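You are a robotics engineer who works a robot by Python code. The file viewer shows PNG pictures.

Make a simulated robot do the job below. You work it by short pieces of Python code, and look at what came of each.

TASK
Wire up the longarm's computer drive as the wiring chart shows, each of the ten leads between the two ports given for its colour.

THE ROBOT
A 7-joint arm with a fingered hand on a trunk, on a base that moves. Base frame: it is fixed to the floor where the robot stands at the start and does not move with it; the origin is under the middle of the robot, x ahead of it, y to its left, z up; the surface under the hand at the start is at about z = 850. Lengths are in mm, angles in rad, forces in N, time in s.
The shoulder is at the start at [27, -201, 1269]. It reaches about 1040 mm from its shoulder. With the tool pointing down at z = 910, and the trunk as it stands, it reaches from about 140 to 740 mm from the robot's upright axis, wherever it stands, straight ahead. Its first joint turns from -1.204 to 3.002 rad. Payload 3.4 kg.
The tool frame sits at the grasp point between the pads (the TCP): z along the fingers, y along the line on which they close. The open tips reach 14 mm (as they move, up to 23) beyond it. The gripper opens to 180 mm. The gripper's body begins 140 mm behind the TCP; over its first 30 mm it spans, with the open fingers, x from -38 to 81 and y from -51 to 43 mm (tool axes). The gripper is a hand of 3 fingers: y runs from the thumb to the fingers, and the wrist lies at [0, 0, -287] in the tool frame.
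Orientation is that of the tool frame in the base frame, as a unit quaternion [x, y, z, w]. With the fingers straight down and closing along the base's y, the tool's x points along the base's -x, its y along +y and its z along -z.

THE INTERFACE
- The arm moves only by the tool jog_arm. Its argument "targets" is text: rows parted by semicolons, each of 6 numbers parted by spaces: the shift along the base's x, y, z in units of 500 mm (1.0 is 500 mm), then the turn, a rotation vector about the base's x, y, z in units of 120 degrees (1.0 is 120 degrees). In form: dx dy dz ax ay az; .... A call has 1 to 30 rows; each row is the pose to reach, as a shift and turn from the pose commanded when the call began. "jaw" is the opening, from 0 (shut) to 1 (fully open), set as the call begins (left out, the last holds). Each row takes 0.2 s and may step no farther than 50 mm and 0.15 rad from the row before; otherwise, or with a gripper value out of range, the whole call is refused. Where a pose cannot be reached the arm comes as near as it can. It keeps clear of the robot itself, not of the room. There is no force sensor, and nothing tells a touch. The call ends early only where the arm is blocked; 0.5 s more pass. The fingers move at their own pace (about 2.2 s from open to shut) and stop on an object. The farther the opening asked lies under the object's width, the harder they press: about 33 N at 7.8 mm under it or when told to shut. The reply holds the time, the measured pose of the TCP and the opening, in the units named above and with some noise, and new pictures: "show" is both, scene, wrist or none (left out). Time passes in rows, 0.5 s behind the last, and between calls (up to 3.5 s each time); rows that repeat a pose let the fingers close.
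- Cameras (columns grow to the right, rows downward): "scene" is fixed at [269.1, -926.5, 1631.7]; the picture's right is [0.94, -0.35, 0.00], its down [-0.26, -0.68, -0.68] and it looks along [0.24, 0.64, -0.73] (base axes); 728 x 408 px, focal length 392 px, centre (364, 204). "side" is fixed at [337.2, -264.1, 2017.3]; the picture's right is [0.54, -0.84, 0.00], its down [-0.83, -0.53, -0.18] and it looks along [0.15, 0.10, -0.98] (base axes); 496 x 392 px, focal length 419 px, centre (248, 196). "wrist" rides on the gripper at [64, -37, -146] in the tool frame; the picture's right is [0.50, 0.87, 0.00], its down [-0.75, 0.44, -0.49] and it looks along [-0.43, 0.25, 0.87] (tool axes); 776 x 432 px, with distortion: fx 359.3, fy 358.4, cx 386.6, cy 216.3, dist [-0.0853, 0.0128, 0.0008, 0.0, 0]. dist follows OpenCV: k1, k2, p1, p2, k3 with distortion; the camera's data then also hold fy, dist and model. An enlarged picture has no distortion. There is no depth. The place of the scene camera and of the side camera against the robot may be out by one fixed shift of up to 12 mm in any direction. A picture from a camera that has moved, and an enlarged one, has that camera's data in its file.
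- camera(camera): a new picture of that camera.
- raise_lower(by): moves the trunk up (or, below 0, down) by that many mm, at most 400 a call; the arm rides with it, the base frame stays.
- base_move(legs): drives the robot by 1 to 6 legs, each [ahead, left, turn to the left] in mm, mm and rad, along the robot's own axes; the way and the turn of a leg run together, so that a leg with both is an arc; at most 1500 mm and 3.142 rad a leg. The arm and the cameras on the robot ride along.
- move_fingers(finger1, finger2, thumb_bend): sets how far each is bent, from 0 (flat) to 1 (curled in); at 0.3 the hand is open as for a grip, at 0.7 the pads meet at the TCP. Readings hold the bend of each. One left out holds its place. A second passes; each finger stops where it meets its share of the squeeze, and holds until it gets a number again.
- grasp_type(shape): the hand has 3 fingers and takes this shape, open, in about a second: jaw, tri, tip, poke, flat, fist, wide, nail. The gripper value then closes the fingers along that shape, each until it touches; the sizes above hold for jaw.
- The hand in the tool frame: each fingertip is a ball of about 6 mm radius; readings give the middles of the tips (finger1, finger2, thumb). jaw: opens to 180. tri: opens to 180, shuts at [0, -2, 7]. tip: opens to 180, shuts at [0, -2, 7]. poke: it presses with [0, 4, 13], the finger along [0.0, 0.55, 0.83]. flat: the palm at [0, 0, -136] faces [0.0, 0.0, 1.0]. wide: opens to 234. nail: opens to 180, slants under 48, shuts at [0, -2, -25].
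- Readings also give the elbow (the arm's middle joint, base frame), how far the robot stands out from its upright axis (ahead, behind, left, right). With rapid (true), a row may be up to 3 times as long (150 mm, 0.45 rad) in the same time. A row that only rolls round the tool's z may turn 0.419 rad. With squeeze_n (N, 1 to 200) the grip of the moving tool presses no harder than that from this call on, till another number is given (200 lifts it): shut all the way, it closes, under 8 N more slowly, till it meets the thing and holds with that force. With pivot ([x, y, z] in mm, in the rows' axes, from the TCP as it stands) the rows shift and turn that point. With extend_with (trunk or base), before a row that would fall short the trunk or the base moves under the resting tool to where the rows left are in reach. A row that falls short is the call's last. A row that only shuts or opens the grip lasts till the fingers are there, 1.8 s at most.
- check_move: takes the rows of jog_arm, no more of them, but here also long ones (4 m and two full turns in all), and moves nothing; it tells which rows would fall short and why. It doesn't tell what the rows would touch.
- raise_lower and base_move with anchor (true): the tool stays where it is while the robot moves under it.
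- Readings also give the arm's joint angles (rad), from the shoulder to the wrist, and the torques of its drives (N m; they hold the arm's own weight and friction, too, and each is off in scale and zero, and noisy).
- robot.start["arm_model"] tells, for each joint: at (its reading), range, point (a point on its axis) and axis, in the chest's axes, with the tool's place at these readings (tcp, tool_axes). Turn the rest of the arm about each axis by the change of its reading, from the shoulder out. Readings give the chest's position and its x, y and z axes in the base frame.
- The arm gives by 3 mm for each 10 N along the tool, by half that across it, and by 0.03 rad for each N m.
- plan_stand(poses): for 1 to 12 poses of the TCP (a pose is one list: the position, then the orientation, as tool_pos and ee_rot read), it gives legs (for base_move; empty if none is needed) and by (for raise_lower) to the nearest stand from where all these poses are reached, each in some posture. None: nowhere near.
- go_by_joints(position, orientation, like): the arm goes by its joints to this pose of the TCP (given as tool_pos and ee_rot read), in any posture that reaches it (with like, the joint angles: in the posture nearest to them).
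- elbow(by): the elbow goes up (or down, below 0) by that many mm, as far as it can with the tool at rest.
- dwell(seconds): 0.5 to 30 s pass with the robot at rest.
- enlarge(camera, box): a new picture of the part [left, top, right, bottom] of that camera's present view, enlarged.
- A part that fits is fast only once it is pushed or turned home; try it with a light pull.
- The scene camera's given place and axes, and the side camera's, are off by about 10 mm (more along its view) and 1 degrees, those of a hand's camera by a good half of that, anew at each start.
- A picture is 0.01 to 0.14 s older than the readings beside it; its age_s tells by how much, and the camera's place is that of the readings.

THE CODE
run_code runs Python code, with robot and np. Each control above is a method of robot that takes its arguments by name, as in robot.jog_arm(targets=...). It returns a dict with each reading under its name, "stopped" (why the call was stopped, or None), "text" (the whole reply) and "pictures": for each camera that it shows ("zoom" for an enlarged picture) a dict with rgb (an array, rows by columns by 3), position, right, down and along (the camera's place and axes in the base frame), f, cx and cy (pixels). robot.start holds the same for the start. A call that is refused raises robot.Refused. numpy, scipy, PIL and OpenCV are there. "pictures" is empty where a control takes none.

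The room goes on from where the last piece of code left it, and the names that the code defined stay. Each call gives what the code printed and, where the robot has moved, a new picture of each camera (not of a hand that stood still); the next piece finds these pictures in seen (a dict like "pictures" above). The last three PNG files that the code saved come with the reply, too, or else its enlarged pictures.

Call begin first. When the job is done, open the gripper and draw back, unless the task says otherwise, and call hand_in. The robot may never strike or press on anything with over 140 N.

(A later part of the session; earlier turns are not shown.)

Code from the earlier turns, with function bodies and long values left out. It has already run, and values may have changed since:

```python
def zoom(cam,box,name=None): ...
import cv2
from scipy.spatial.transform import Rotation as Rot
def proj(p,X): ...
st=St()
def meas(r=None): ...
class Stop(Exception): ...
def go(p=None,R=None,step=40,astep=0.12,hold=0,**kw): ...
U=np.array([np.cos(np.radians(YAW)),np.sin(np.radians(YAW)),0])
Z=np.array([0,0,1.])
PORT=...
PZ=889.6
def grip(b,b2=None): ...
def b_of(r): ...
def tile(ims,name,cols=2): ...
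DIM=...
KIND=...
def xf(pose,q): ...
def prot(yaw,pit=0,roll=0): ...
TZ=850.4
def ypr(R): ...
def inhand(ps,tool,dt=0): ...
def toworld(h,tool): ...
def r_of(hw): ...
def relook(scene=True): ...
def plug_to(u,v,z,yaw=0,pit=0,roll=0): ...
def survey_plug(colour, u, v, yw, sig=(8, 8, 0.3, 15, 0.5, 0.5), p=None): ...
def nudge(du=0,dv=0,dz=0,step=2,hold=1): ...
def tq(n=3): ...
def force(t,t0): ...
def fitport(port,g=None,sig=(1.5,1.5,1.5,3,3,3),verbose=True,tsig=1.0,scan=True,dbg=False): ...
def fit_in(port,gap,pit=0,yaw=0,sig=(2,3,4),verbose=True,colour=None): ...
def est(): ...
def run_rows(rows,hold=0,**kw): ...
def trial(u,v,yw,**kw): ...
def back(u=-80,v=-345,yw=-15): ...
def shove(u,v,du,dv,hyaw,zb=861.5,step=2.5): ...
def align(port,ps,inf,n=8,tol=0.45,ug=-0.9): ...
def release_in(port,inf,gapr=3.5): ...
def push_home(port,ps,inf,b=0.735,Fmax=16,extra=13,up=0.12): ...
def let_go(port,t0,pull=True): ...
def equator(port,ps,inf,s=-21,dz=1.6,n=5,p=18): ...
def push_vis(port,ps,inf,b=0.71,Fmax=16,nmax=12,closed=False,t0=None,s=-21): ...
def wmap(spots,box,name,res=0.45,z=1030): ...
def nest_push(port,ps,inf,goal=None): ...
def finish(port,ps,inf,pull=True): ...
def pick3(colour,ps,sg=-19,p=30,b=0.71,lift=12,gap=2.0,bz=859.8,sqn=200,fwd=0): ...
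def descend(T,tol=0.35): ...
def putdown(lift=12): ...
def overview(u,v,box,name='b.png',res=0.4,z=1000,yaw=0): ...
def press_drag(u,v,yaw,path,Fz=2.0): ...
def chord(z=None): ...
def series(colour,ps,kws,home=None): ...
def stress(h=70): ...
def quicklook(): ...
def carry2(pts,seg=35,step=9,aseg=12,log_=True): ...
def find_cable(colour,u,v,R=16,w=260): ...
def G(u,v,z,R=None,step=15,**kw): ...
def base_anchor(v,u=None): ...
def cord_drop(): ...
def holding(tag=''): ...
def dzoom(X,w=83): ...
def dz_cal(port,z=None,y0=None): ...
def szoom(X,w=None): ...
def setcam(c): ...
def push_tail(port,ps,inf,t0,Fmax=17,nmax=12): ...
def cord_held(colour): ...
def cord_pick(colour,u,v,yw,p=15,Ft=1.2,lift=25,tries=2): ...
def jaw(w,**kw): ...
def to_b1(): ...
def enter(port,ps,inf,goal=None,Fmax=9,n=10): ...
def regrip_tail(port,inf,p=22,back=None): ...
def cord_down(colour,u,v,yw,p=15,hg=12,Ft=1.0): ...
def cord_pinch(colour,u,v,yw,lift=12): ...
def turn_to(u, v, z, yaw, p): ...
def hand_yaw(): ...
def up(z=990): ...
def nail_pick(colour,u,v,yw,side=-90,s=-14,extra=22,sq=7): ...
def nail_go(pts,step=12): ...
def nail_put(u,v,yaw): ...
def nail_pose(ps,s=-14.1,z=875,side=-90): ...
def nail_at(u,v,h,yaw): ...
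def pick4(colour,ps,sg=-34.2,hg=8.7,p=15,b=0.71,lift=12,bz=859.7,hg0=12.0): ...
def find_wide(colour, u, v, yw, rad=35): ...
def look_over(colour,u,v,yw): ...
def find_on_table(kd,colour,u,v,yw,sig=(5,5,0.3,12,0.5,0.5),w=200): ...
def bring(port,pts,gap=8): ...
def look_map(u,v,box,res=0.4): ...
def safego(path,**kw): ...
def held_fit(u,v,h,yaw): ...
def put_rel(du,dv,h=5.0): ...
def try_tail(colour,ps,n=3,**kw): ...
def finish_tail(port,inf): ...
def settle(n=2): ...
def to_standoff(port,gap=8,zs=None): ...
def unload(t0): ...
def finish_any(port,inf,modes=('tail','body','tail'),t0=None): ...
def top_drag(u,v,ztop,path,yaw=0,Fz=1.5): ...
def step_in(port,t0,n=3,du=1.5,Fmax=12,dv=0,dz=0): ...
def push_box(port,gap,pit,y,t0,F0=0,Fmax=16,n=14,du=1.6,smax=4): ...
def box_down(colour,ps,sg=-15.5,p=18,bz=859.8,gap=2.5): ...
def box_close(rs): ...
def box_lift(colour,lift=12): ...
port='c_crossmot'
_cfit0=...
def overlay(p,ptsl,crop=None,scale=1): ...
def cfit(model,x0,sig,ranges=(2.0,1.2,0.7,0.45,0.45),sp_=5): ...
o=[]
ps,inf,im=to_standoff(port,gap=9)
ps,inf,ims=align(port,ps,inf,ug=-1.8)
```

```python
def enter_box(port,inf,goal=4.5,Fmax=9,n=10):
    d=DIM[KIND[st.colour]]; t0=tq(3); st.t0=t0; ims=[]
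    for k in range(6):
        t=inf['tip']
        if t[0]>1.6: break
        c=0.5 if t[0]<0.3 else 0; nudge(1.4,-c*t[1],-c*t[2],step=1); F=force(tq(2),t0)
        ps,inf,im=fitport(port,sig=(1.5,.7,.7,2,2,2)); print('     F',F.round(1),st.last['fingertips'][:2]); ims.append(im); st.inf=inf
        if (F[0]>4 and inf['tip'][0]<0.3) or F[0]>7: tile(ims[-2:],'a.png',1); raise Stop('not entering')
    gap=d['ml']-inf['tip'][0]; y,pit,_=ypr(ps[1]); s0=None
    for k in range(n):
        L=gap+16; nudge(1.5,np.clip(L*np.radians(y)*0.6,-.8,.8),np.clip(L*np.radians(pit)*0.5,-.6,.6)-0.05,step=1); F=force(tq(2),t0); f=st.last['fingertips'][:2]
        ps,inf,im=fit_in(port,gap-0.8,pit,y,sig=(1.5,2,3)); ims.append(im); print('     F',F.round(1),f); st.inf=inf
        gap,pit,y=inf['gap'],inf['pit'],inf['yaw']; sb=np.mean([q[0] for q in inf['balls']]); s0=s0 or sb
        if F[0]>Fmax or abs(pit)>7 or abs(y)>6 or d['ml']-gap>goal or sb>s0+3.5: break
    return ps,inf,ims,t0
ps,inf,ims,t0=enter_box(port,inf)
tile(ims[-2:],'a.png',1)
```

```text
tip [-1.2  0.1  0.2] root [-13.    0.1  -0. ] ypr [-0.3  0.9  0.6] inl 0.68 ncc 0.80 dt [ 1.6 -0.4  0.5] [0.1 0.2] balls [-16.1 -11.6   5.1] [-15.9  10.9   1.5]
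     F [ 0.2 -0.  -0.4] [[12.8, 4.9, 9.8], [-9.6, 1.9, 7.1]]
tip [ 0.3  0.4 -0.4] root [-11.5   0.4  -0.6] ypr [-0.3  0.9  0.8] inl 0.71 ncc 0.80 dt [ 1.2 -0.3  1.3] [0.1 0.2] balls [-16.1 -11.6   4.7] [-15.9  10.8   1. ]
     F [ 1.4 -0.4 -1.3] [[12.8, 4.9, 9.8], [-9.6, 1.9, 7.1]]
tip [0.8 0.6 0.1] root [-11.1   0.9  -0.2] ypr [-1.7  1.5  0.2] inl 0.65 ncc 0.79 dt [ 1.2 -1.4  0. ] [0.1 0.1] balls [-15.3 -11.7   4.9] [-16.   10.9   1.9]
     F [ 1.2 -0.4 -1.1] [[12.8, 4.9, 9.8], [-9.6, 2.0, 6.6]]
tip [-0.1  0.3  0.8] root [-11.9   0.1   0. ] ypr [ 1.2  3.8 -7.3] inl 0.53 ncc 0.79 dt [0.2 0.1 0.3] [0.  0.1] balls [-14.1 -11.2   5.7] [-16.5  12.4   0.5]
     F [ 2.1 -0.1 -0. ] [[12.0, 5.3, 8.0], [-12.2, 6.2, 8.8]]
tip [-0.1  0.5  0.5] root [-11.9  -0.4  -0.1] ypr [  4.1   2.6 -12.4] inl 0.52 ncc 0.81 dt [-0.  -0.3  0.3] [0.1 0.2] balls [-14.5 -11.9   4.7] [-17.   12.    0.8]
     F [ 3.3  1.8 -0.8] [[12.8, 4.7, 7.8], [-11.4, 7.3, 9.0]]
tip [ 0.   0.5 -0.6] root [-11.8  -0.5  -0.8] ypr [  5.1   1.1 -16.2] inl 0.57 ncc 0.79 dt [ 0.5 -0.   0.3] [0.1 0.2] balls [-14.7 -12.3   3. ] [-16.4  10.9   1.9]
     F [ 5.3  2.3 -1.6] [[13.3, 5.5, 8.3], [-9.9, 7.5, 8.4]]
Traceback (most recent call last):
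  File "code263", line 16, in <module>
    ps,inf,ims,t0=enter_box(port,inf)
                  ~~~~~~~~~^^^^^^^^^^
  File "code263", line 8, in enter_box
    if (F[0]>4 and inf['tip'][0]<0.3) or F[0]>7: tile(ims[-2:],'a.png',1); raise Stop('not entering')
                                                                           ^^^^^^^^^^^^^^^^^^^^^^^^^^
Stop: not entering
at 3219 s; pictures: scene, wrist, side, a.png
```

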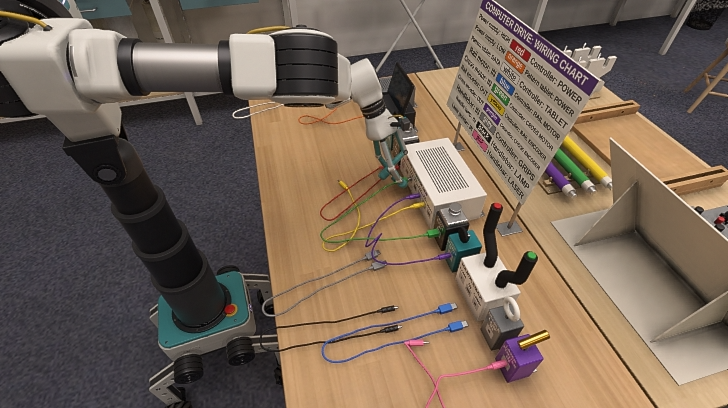

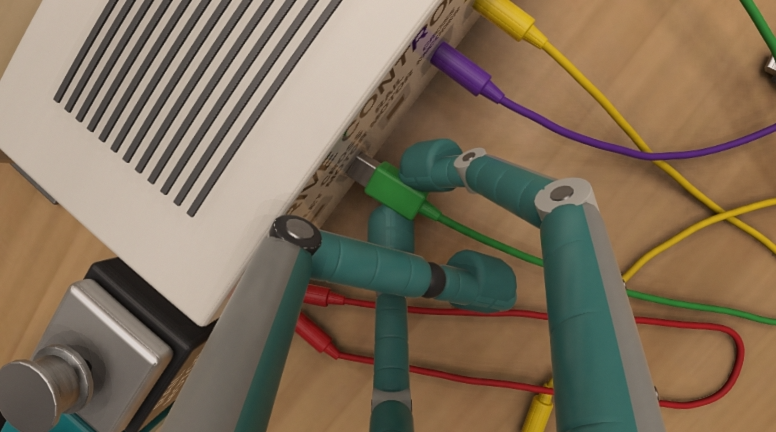

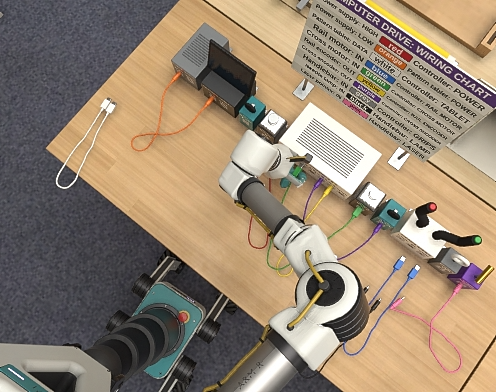

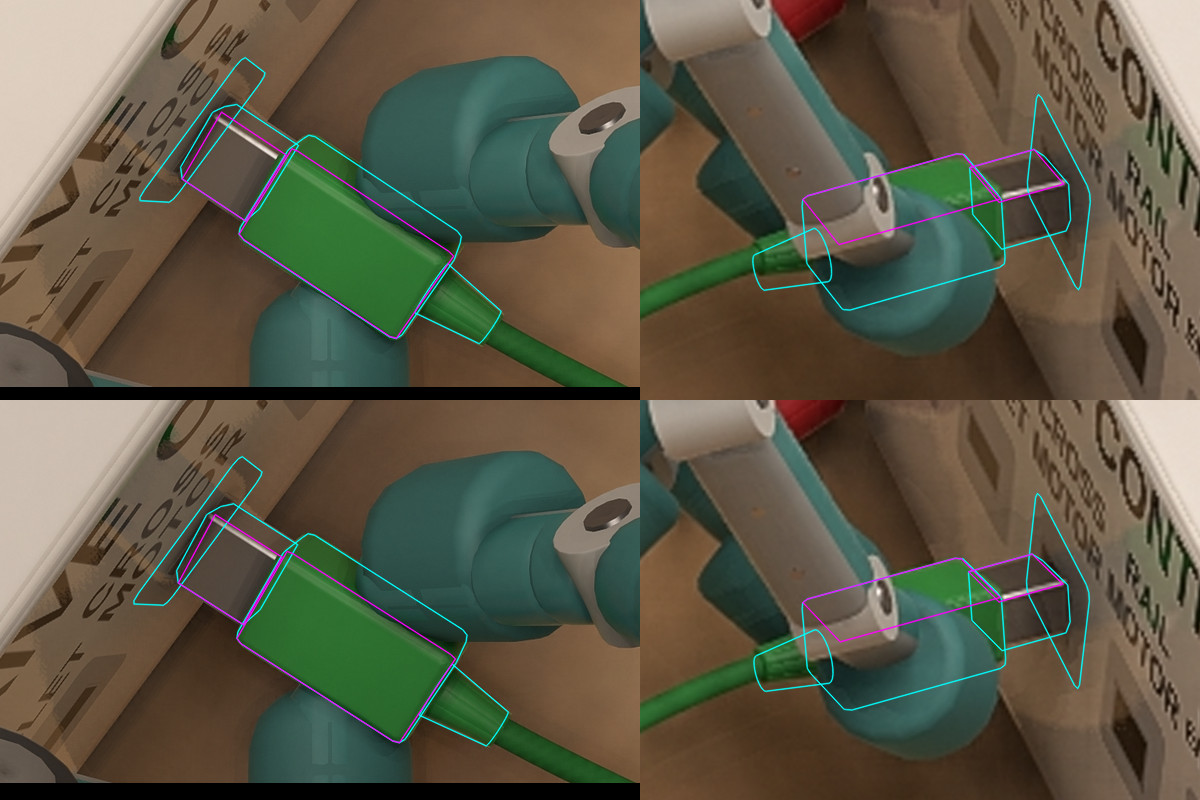

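```python
nudge(-10,0,0,step=2.5,hold=1)
ps,inf,im=fitport(port,sig=(2.5,1.5,1.5,4,4,6)); ps,inf,im=fitport(port,sig=(1.5,1.5,1.5,3,3,4)); print(st.last['fingertips'][:2])
p_,R_=plug_to(-11.85-8,PORT[port],PZ,0); go(st.p+p_-est(),R_,step=4,astep=0.04,hold=2)
ps,inf,im2=fitport(port); print(st.last['fingertips'][:2])
tile([im,im2],'a.png',1)
```

```text
tip [-3.5 -2.9  1.8] root [-15.    0.1   1.5] ypr [-14.2   1.3  -0.9] inl 0.66 ncc 0.76 dt [0.9 0.9 0.4] [0.  0.2] balls [-16.9 -12.5   4.2] [-17.2  10.8   0.6]
tip [-4.2 -3.1  2.3] root [-15.7  -0.1   2. ] ypr [-14.7   1.6   1.5] inl 0.71 ncc 0.80 dt [1.  0.6 0.8] [0.1 0.2] balls [-16.  -12.3   4.7] [-16.5  10.8   0.2]
[[9.6, 6.8, 7.8], [-12.7, -0.9, 7.3]]
tip [-7.9 -2.2 -1.3] root [-19.8  -1.7  -1.7] ypr [-2.1  1.8 -0.4] inl 0.72 ncc 0.79 dt [ 1.   0.3 -0. ] [0.  0.1] balls [-15.1 -12.1   5.6] [-16.6  11.    1.1]
[[9.6, 6.8, 7.8], [-12.7, -0.9, 7.3]]
at 3222 s; pictures: scene, wrist, side, a.png
```

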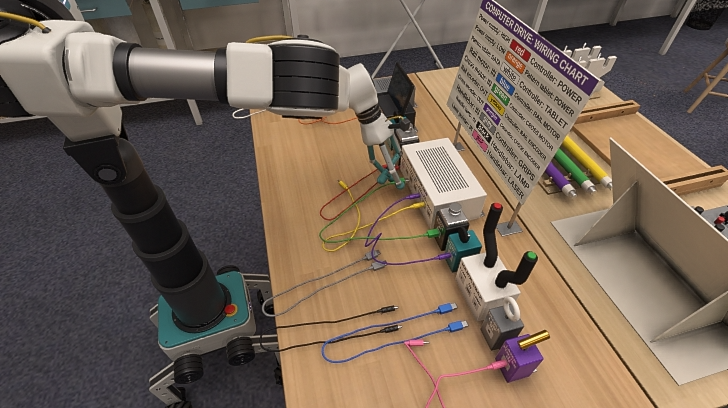

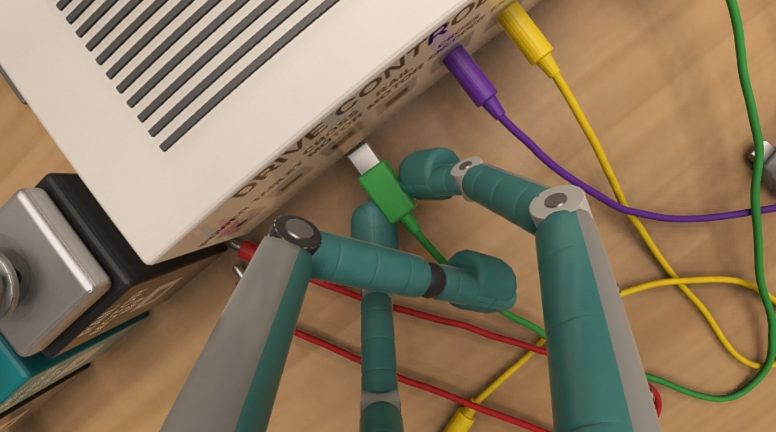

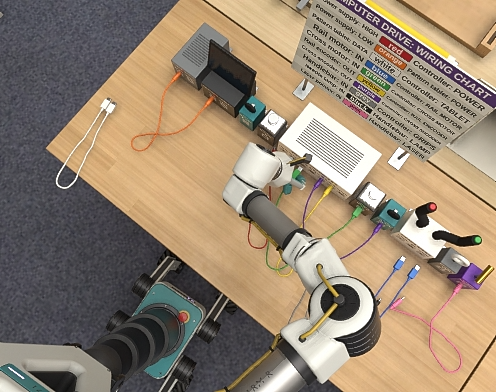

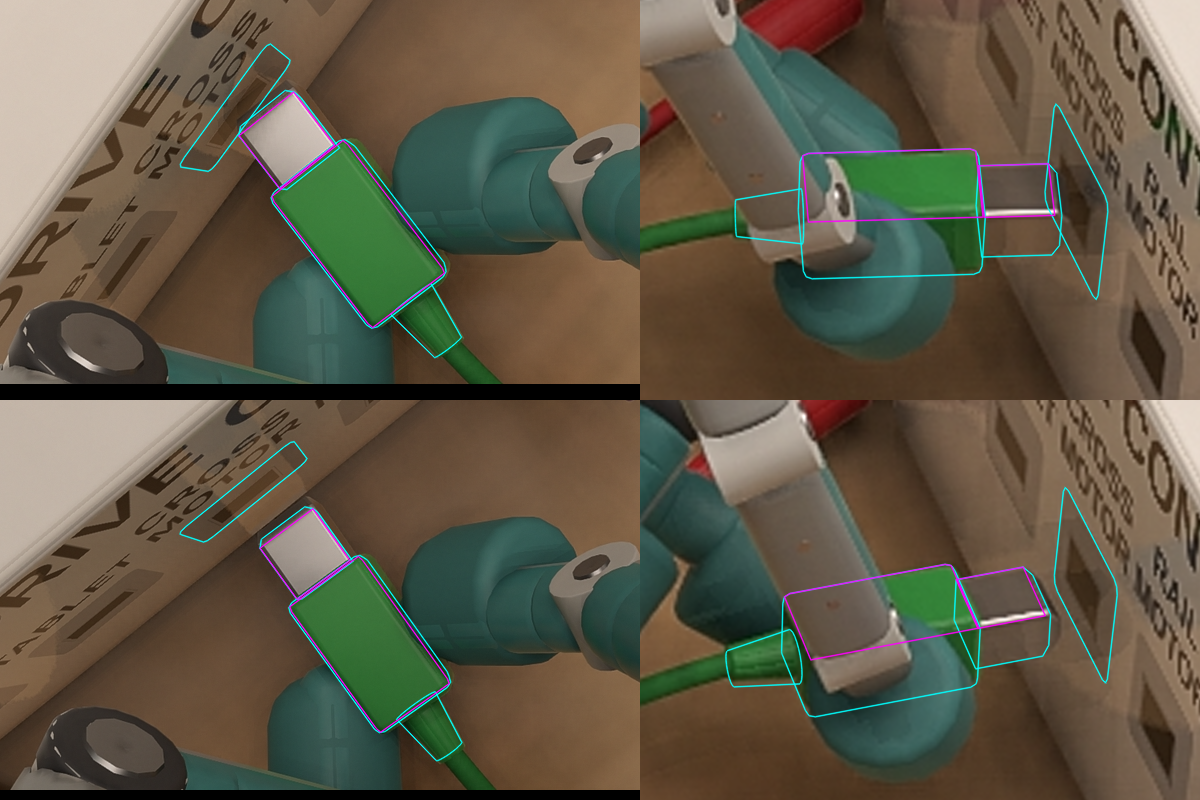

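```python
def lay(u,v,yaw=0,h=1.5):
    d=DIM[KIND[st.colour]]; z=TZ+d['hh']+h
    p_,R_=plug_to(u,v,PZ,yaw); go(st.p+p_-est(),R_,step=6,astep=0.04)
    t0=tq(3)
    for dz in (12,6,3,1.5,0):
        p_,R_=plug_to(u,v,z+dz,yaw); go(st.p+p_-est(),R_,step=4); F=force(tq(2),t0)
        if dz<7 and F[2]<-1.5: break
    print('laid',dz,F.round(1)); grip(b_of(13)); grip(b_of(r_of(d['hw'])+5)); go(st.p+Z*40,step=10)
lay(-65,-232,0,h=3)
turn_to(-85,-232,950,0,18); u,v,yw=look_over('green',-65,-232,0)
ps,top=survey_plug('green',u,v,yw,sig=(4,4,.3,8,.5,.5),p=15); tile([top],'a.png',1)
```

```text
laid 0 [-1.1 -0.   1. ]
blobs [[4.0, -68.0, -231.0, 18.0]]
green at [ -68.2 -229.   856.5] yaw 16.9 inl 0.84 score 523
  blocked area left/right mm2 [0.0, 0.0]
at 3243 s; pictures: scene, wrist, side, a.png
```

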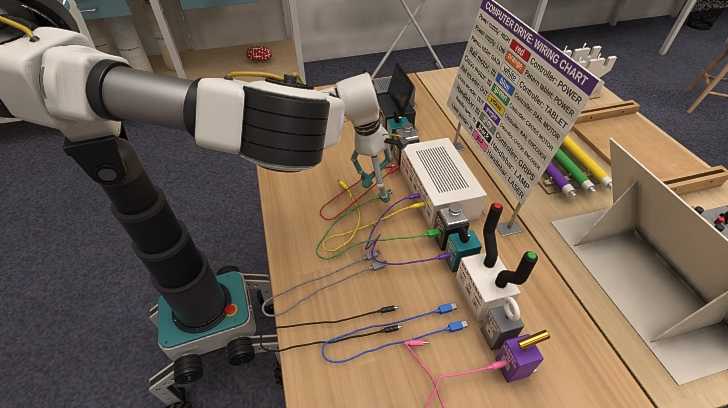

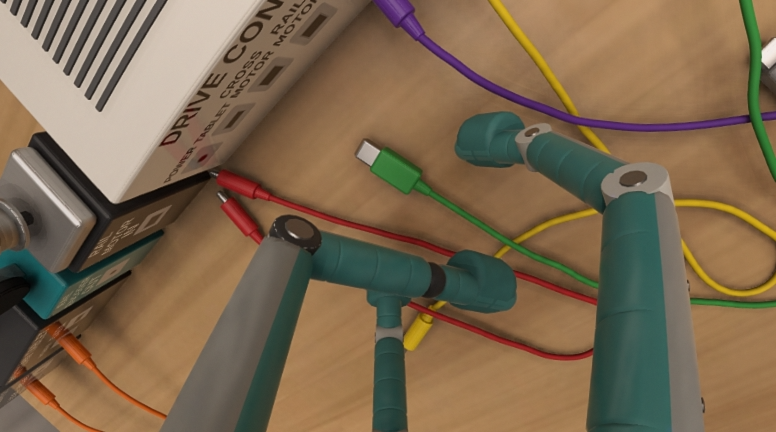

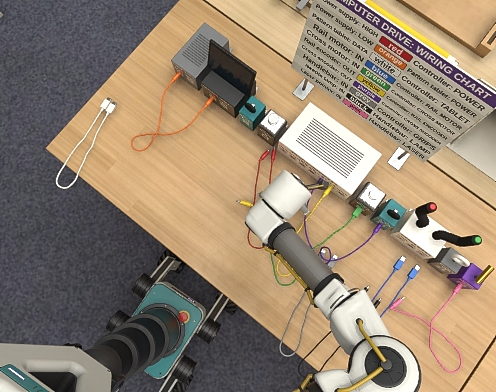

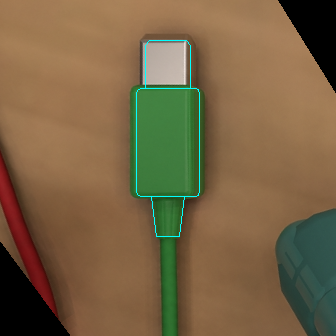

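```python
ps,ims=try_tail('green',ps,n=2,p=15,bz=859.4,sg=-33.8)
tile(st.dbg+ims,'a.png',2)
```

```text
green at [ -68.2 -230.3  856.2] yaw 17.0 inl 0.76 score 543
err [-1.3 -0.1 -0.7] bz 858.7 F [-0.5  0.   0.5] closed [[5.7, 1.4, 7.7], [-6.1, 1.3, 6.8]] lifted [[4.1, 2.4, 6.2], [-4.9, 1.7, 5.5]]
plug [ -57.7 -224.8  856.7] ypr [20.4 -1.3  1.6] inl 0.82 balls [-41.2  -3.7  14.6] [-40.1   5.3  15.1]
frac 0.93 relyaw 3.6
at 3258 s; pictures: scene, wrist, side, a.png
```

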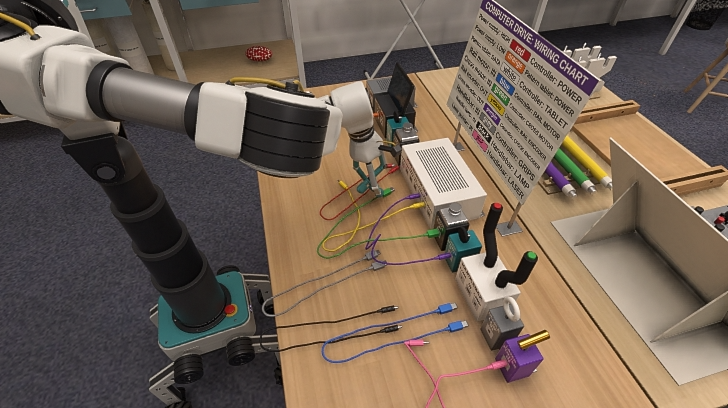

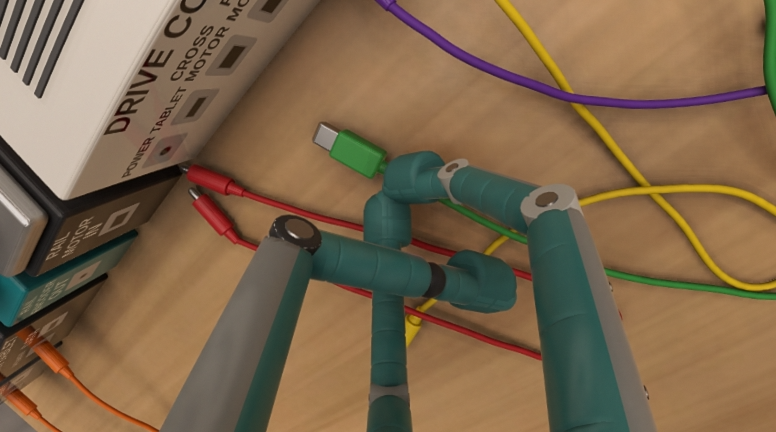

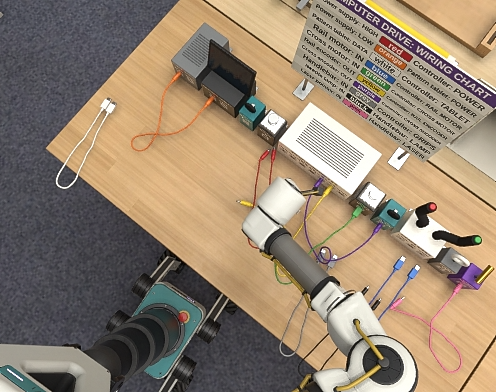

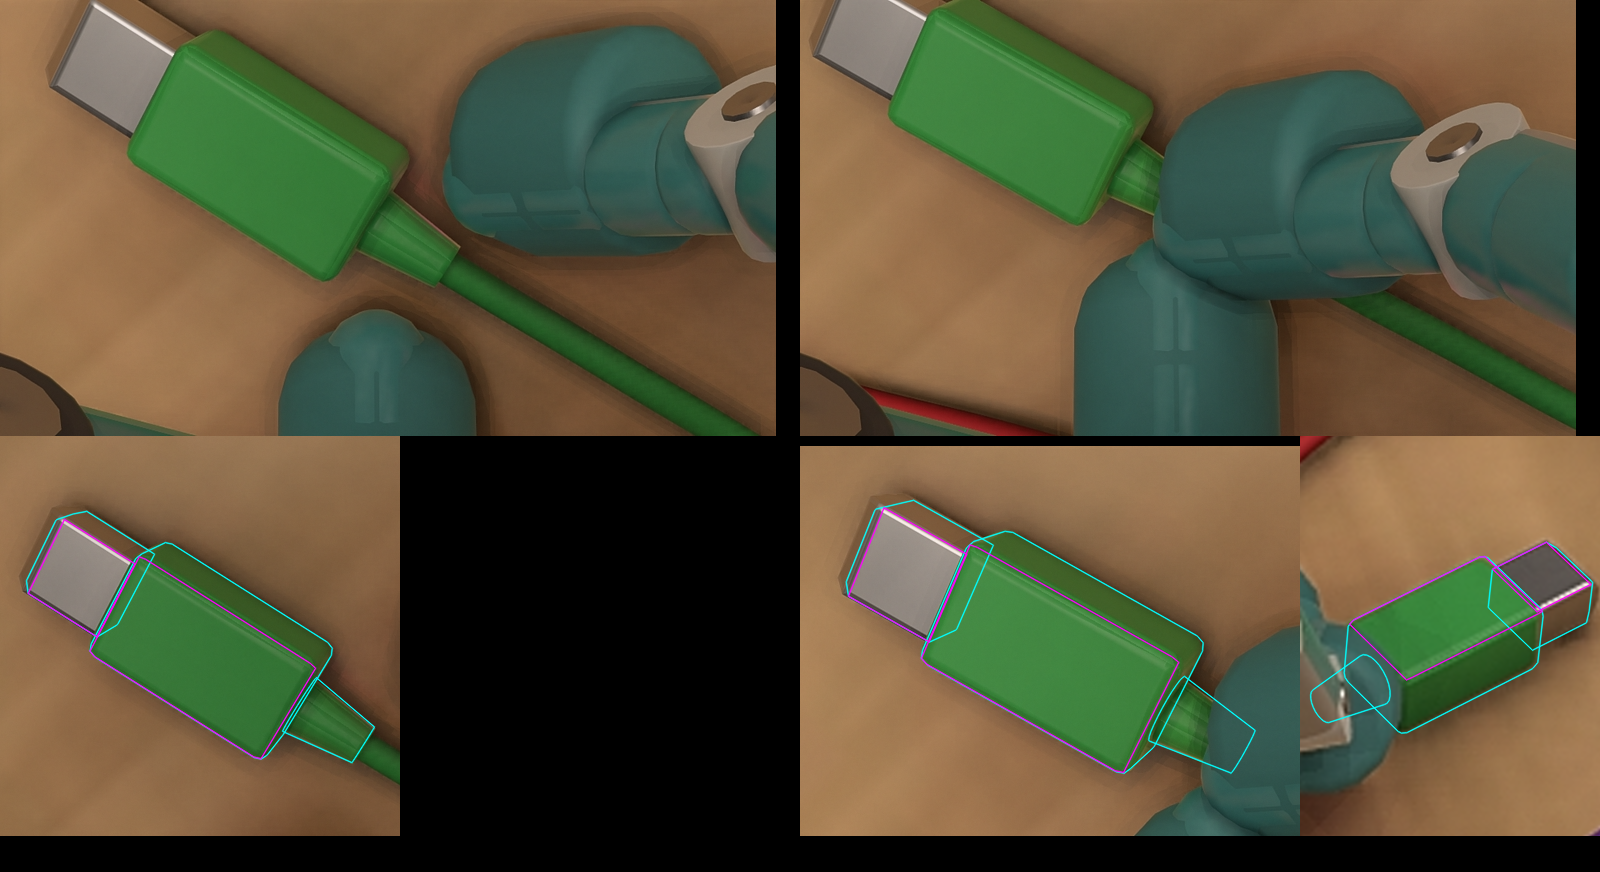

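```python
u,v,yw=look_over('green',-58,-225,20)
ps,top=survey_plug('green',u,v,yw,sig=(4,4,.3,8,.5,.5),p=18)
ps=box_down('green',ps,sg=-15.0,bz=859.8)
box_close([11.5]); st.dbg.append(zoom('wrist',[300,135,480,236])); grip(0.71); print(st.last['fingertips'][:2]); st.dbg.append(zoom('wrist',[300,135,480,236]))
ps,ims=box_lift('green')
tile(st.dbg[1:]+ims,'a.png',2)
```

```text
blobs [[1.0, -58.0, -224.0, 21.0]]
green at [ -58.6 -225.2  856.2] yaw 20.0 inl 0.76 score 505
  blocked area left/right mm2 [0.0, 0.0]
green at [ -59.3 -224.5  856.1] yaw 20.1 inl 0.75 score 477
green at [ -60.  -224.8  856.4] yaw 20.0 inl 0.77 score 501
  balls [[-16.5, -17.9, 2.8], [-16.4, 16.0, 1.8]] mid [-16.4  -0.9   2.3] dyaw -0.1 bz 859.6
green at [ -58.6 -224.9  856.3] yaw 20.0 inl 0.77 score 474
  balls [[-16.8, -17.3, 3.4], [-16.7, 16.6, 2.5]] mid [-16.7  -0.3   2.9] dyaw -0.1 bz 860.5
  r 11.5 [[13.0, 6.8, 6.8], [-12.2, 6.0, 7.1]]
[[11.9, 3.2, 9.3], [-12.0, 1.6, 9.3]]
plug [ -52.4 -222.6  867.9] ypr [18.5  2.4  0.1] inl 0.62 balls [-14.9 -12.4   4.9] [-16.   11.    5.5]
frac 0.94 relyaw -1.9 [[11.9, 3.2, 9.3], [-11.5, 3.3, 8.6]]
at 3278 s; pictures: scene, wrist, side, a.png
```

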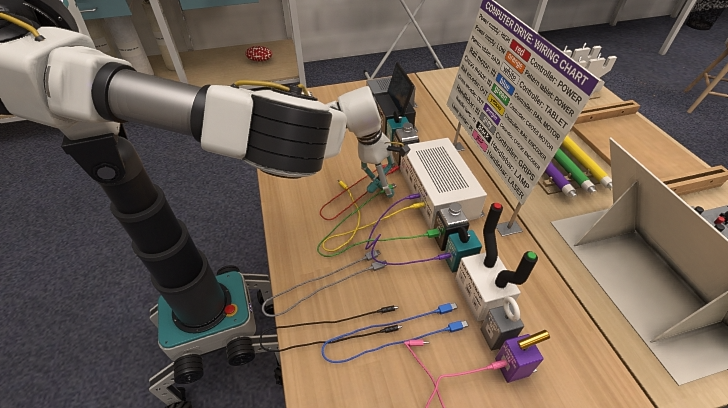

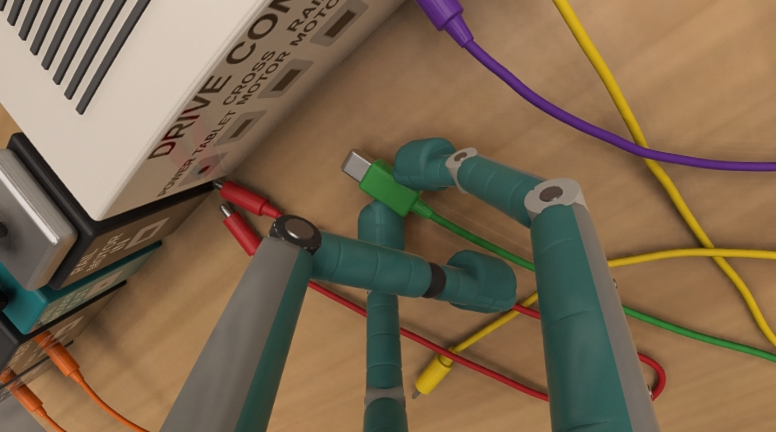

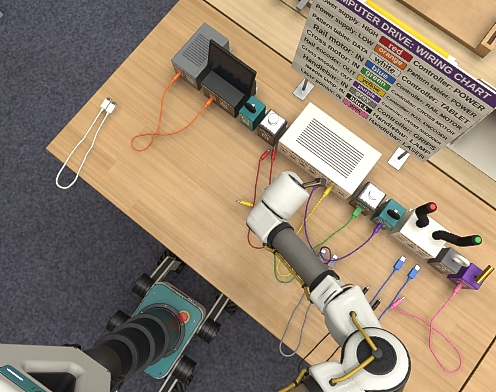

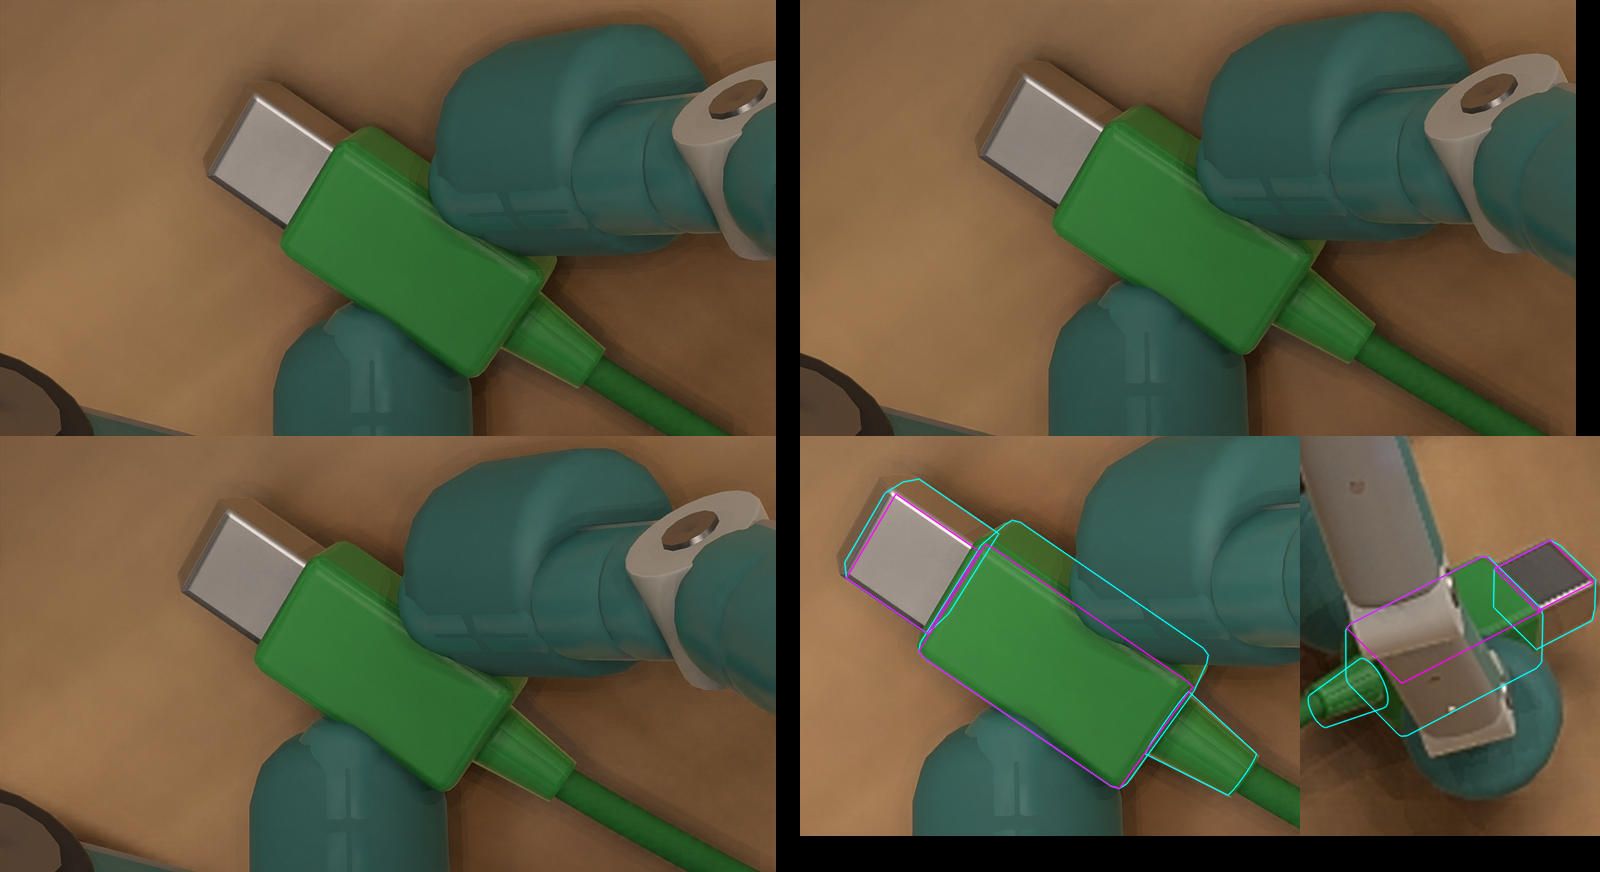

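```python
def bring_box(port,pts=(),gap=9):
    quicklook(); carry2(list(pts)+[(-50,PORT[port],889,0)],seg=45,step=10,aseg=18)
    ps,im=relook(); ps,inf,im=to_standoff(port,gap=gap); ps,inf,ims=align(port,ps,inf,ug=-1.8); print(st.last['fingertips'][:2]); return ps,inf,[im]+ims[-1:]
ps,inf,ims=bring_box(port,[(-52,-225,886,10)])
tile(ims,'a.png',1)
```

```text
relyaw [-1.6, -1.5]
plug [ -47.7 -214.2  887.5] ypr [0.8 0.9 0.6] inl 0.69 balls [-15.2 -12.1   4.5] [-15.8  11.3   4.6]
tip [-8.1 -1.7 -0.9] root [-19.9  -2.   -0. ] ypr [ 1.4 -4.  -3.1] inl 0.72 ncc 0.80 dt [ 1.  -1.2 -1. ] [0.  0.2] balls [-15.9 -11.9   3.3] [-15.9  11.4   4.6]
tip [-7.7  0.  -0.9] root [-19.5  -0.1  -0.8] ypr [ 0.6 -1.   2.7] inl 0.76 ncc 0.82 dt [ 1.7 -0.2  0.4] [0.  0.2] balls [-16.  -11.7   3.8] [-15.9  11.7   3.9]
tip [-6.9  0.9  0. ] root [-18.8   1.    0.3] ypr [-0.5 -1.2 -4.3] inl 0.77 ncc 0.80 dt [ 0.7 -1.1 -0.3] [0.  0.2] balls [-15.9 -12.1   2.7] [-16.1  11.2   4.6]
tip [-7.9 -0.5 -0.1] root [-19.7  -0.5   0. ] ypr [-0.2 -0.4  3.6] inl 0.75 ncc 0.82 dt [ 1.3 -0.4  0.1] [0.  0.2] balls [-15.9 -11.9   3.6] [-16.1  11.5   3.9]
tip [-4.9 -0.9 -1.7] root [-16.8  -0.9  -1.7] ypr [ 0.3 -0.1  4.4] inl 0.73 ncc 0.78 dt [ 2.2 -1.7  0.3] [0.1 0.2] balls [-16.  -11.7   3.7] [-16.   11.7   3.7]
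tip [-3.4  0.5  0.5] root [-15.2   0.5   0.5] ypr [-0.1 -0.2  4.5] inl 0.72 ncc 0.78 dt [ 2.  -0.5  0.3] [0.  0.2] balls [-15.9 -11.8   3.7] [-16.1  11.6   3.8]
tip [-3.   0.9  0.4] root [-14.8   0.8   0.4] ypr [0.4 0.  4.9] inl 0.76 ncc 0.76 dt [ 1.9 -0.7  0.5] [0.  0.2] balls [-16.  -11.6   3.8] [-15.9  11.8   3.6]
tip [-2.  -0.7  0.3] root [-13.9  -0.8   0.3] ypr [ 0.4 -0.   5. ] inl 0.71 ncc 0.77 dt [ 1.2 -0.3 -0.1] [0.1 0.2] balls [-16.  -11.7   3.9] [-15.9  11.7   3.7]
tip [-2.  -0.5  0.2] root [-13.8  -0.6   0.3] ypr [ 0.6 -0.4  5.4] inl 0.72 ncc 0.77 dt [ 1.2 -0.2 -0. ] [0.1 0.2] balls [-16.1 -11.6   4. ] [-16.   11.8   3.6]
[[11.9, 3.2, 9.3], [-11.5, 3.3, 8.6]]
at 3289 s; pictures: scene, wrist, side, a.png
```

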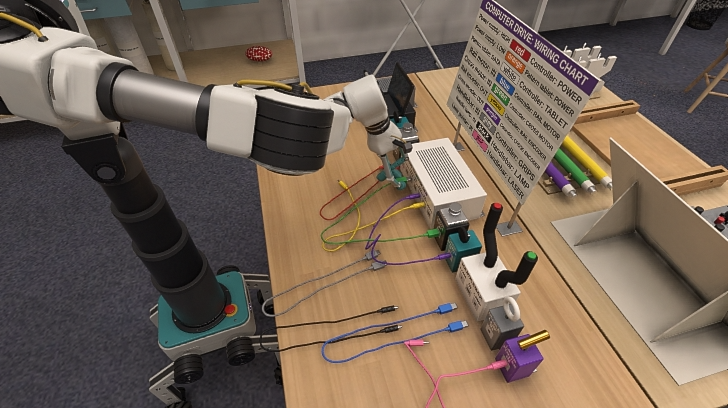

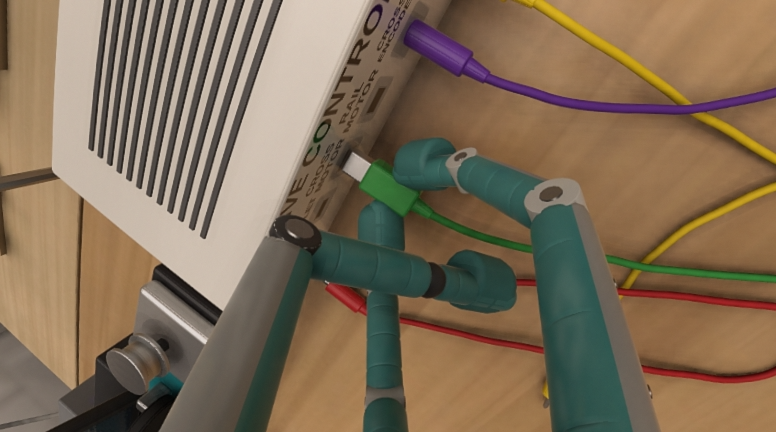

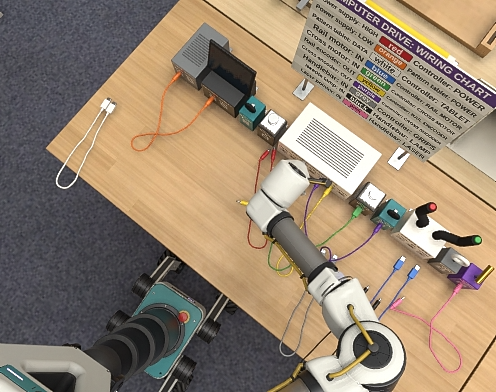

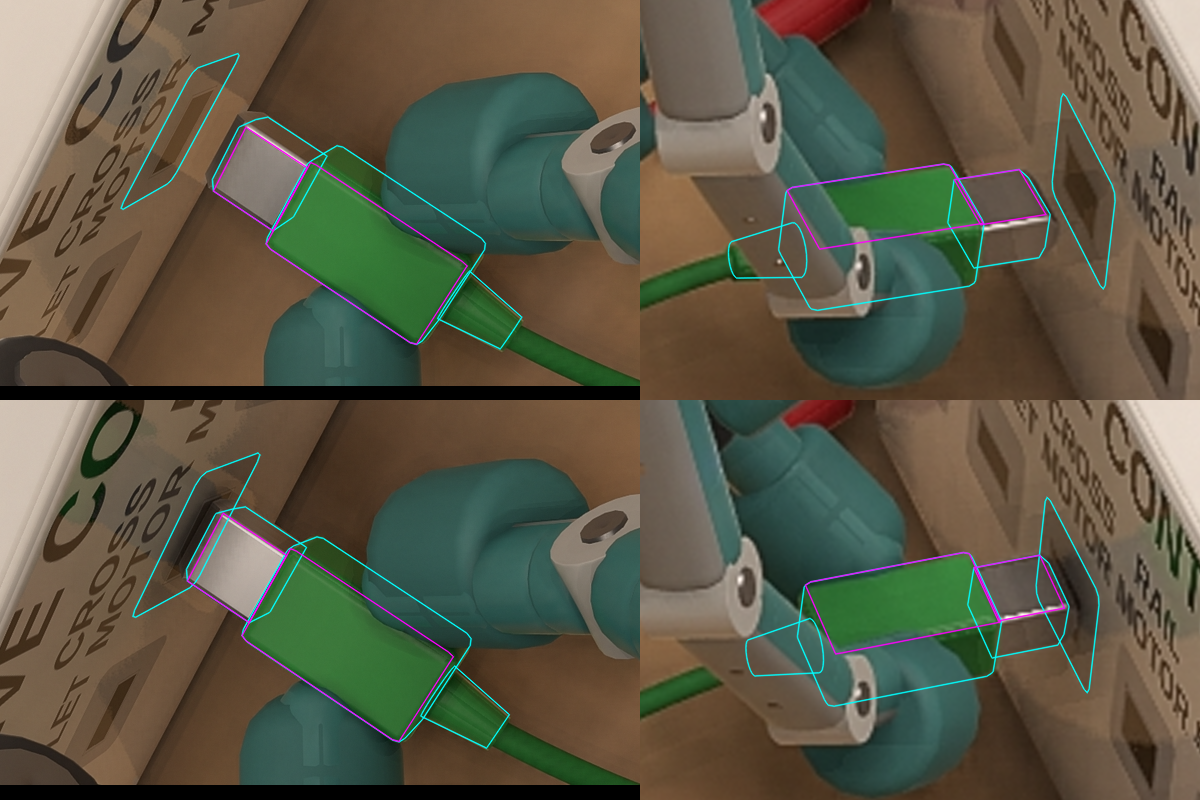

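```python
def hand_roll(): return float(np.degrees(np.arcsin(-st.R.apply([1,0,0])[2])))
print('hand roll',hand_roll())
def roll_by(ps,inf,deg):
    d=DIM[KIND[st.colour]]; Q=Rot.from_rotvec(U*np.radians(deg)); c=xf(ps,[d['ml'],0,0])-inf['dt']-(meas()[0]-st.p)
    go(c+Q.apply(st.p-c)-U*1.5,Q*st.R,step=2,astep=0.03,hold=1)
roll_by(ps,inf,-4.5); print('hand roll',hand_roll())
ps,inf,im=fitport(port); ps,inf,ims=align(port,ps,inf,ug=-1.6)
tile([im]+ims[-1:],'a.png',1)
```

```text
hand roll 3.4638331366803192
hand roll -1.0359344209024228
tip [-3.6  0.  -0. ] root [-15.5  -0.1  -0. ] ypr [ 0.5 -0.   0.7] inl 0.69 ncc 0.79 dt [ 1.4 -0.8  0.1] [0.  0.2] balls [-16.  -11.7   4.2] [-16.   11.7   3.8]
tip [-2.7  0.2 -0.5] root [-14.5   0.1  -0.5] ypr [0.4 0.1 0.5] inl 0.70 ncc 0.78 dt [1.2 0.1 0.9] [0.  0.2] balls [-16.  -11.7   4. ] [-16.   11.7   3.7]
tip [-0.9  0.5 -0.4] root [-12.7   0.4  -0.3] ypr [ 0.3 -0.1  0.4] inl 0.69 ncc 0.78 dt [ 1.  -1.3 -0.3] [0.1 0.2] balls [-16.  -11.7   3.9] [-15.9  11.7   3.7]
tip [-1.3  0.3 -0.3] root [-13.2   0.3  -0.3] ypr [0.3 0.3 0.8] inl 0.68 ncc 0.79 dt [1.5 0.  0.6] [0.1 0.2] balls [-15.9 -11.7   4.1] [-15.9  11.7   3.7]
at 3291 s; pictures: scene, wrist, side, a.png
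```

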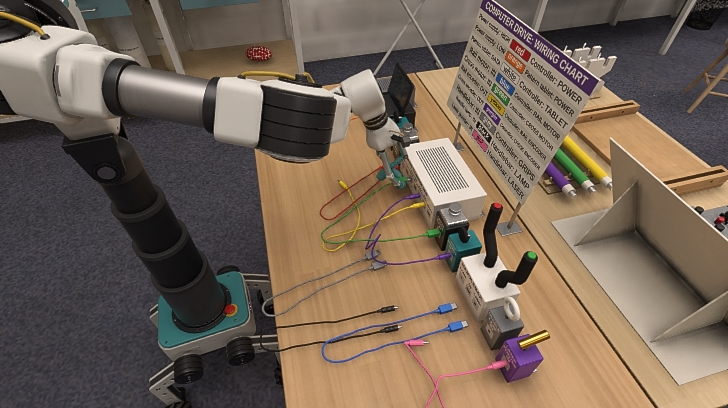

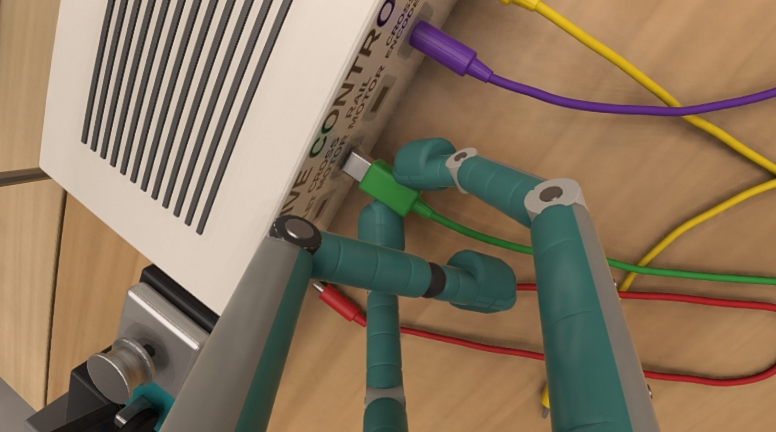

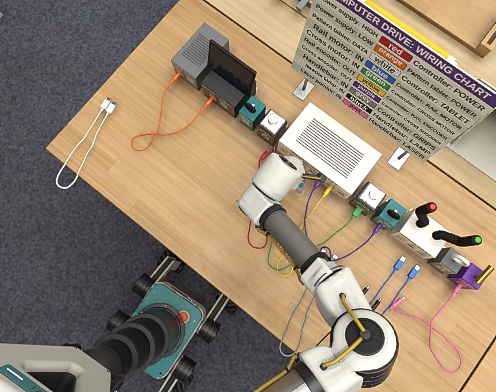

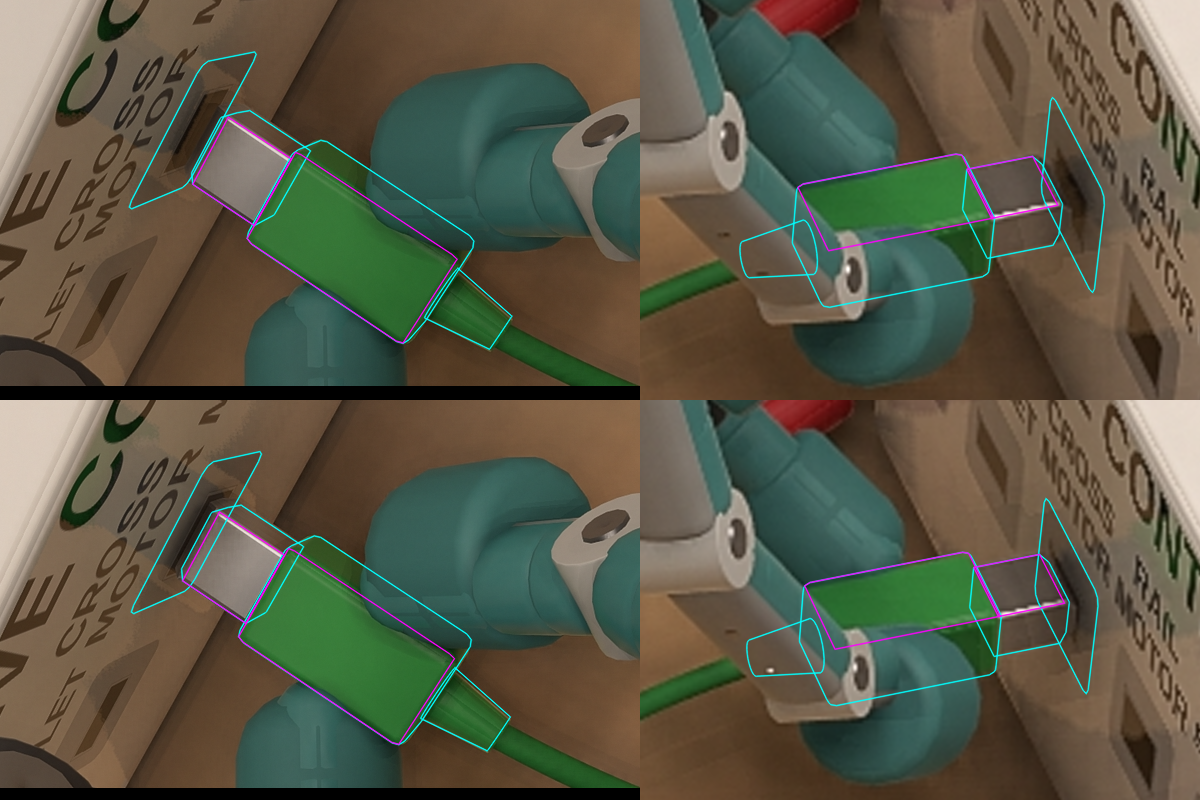

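```python
ps,inf,ims,t0=enter_box(port,inf,goal=4.5)
tile(ims[-2:],'a.png',1)
```

```text
tip [-0.1 -0.2  0. ] root [-12.   -0.2   0.1] ypr [-0.3 -0.1 -0.8] inl 0.71 ncc 0.77 dt [ 1.3 -0.7 -0.1] [0.1 0.2] balls [-15.7 -11.8   3.8] [-15.4  11.4   2.8]
     F [-0.1  0.4  0.2] [[11.9, 3.2, 9.3], [-11.4, 3.2, 10.0]]
tip [ 0.4 -0.7  0.4] root [-11.5  -0.8   0.7] ypr [ 0.5 -1.3 -4. ] inl 0.73 ncc 0.75 dt [ 1.4 -0.3 -0.5] [0.1 0.2] balls [-15.8 -12.    2.1] [-14.5  12.1   3.4]
     F [ 1.8 -0.8  0.3] [[11.8, 4.4, 10.1], [-12.3, 3.5, 10.1]]
tip [ 0.9 -0.3 -0.2] root [-11.   -0.3   0.2] ypr [ 0.2 -1.8 -5.6] inl 0.72 ncc 0.76 dt [ 0.4 -0.5 -0.6] [0.1 0.2] balls [-15.4 -12.1   2. ] [-14.3  11.9   4. ]
     F [ 2.7 -0.  -0.2] [[11.8, 4.4, 10.1], [-12.3, 3.5, 10.1]]
tip [ 1.9  0.1 -0.9] root [-10.   -0.1  -0.5] ypr [ 0.8 -1.8 -6.6] inl 0.73 ncc 0.72 dt [ 1.5 -1.   0.2] [0.1 0.2] balls [-15.1 -12.1   1.9] [-14.9  11.5   3.5]
     F [ 3.4  0.5 -0.4] [[11.9, 4.6, 10.1], [-11.8, 5.1, 10.3]]
gap 9.9 depth 2.0 yaw 0.9 pit -0.0 roll -2.7 off [ 0.1 -0.2] inl 0.73 ncc 0.71 score 508 dt [ 0.8 -1.1 -0.5] balls [-14.5 -11.2   1.5] [-14.3  12.5   1.6]
     F [ 4.1  0.8 -0.5] [[11.9, 4.6, 10.1], [-11.8, 5.1, 10.3]]
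gap 9.1 depth 2.7 yaw 1.8 pit 2.2 roll 1.4 off [-0.  -0.3] inl 0.75 ncc 0.69 score 493 dt [ 1.5 -0.4  0.2] balls [-15.4 -11.5   2.8] [-14.1  13.    1.5]
     F [ 5.1  0.4 -0.9] [[12.2, 6.1, 9.9], [-12.3, 5.8, 9.9]]
gap 8.5 depth 3.4 yaw 0.1 pit 3.7 roll 1.2 off [-0.  -0.1] inl 0.74 ncc 0.65 score 489 dt [2.1 0.5 0.4] balls [-14.6 -11.6   3.6] [-14.1  12.9   2.5]
     F [ 4.8  1.  -0.5] [[12.2, 6.1, 9.9], [-12.3, 5.8, 9.9]]
gap 7.4 depth 4.5 yaw 0.5 pit 3.4 roll 0.9 off [-0.2 -0. ] inl 0.72 ncc 0.65 score 495 dt [ 1.7 -0.4 -0.5] balls [-14.5 -11.9   4. ] [-13.8  12.6   3. ]
     F [ 6.1  0.3 -1.1] [[12.2, 6.1, 9.9], [-12.3, 5.8, 9.9]]
gap 6.9 depth 4.9 yaw 0.7 pit 0.2 roll 1.2 off [-0.1 -0.1] inl 0.71 ncc 0.60 score 482 dt [ 0.5 -0.   0.1] balls [-14.2 -11.5   2.9] [-13.3  12.9   2.5]
     F [ 5.7  0.1 -0.1] [[12.1, 6.4, 10.5], [-12.3, 5.8, 9.9]]
at 3304 s; pictures: scene, wrist, side, a.png
```

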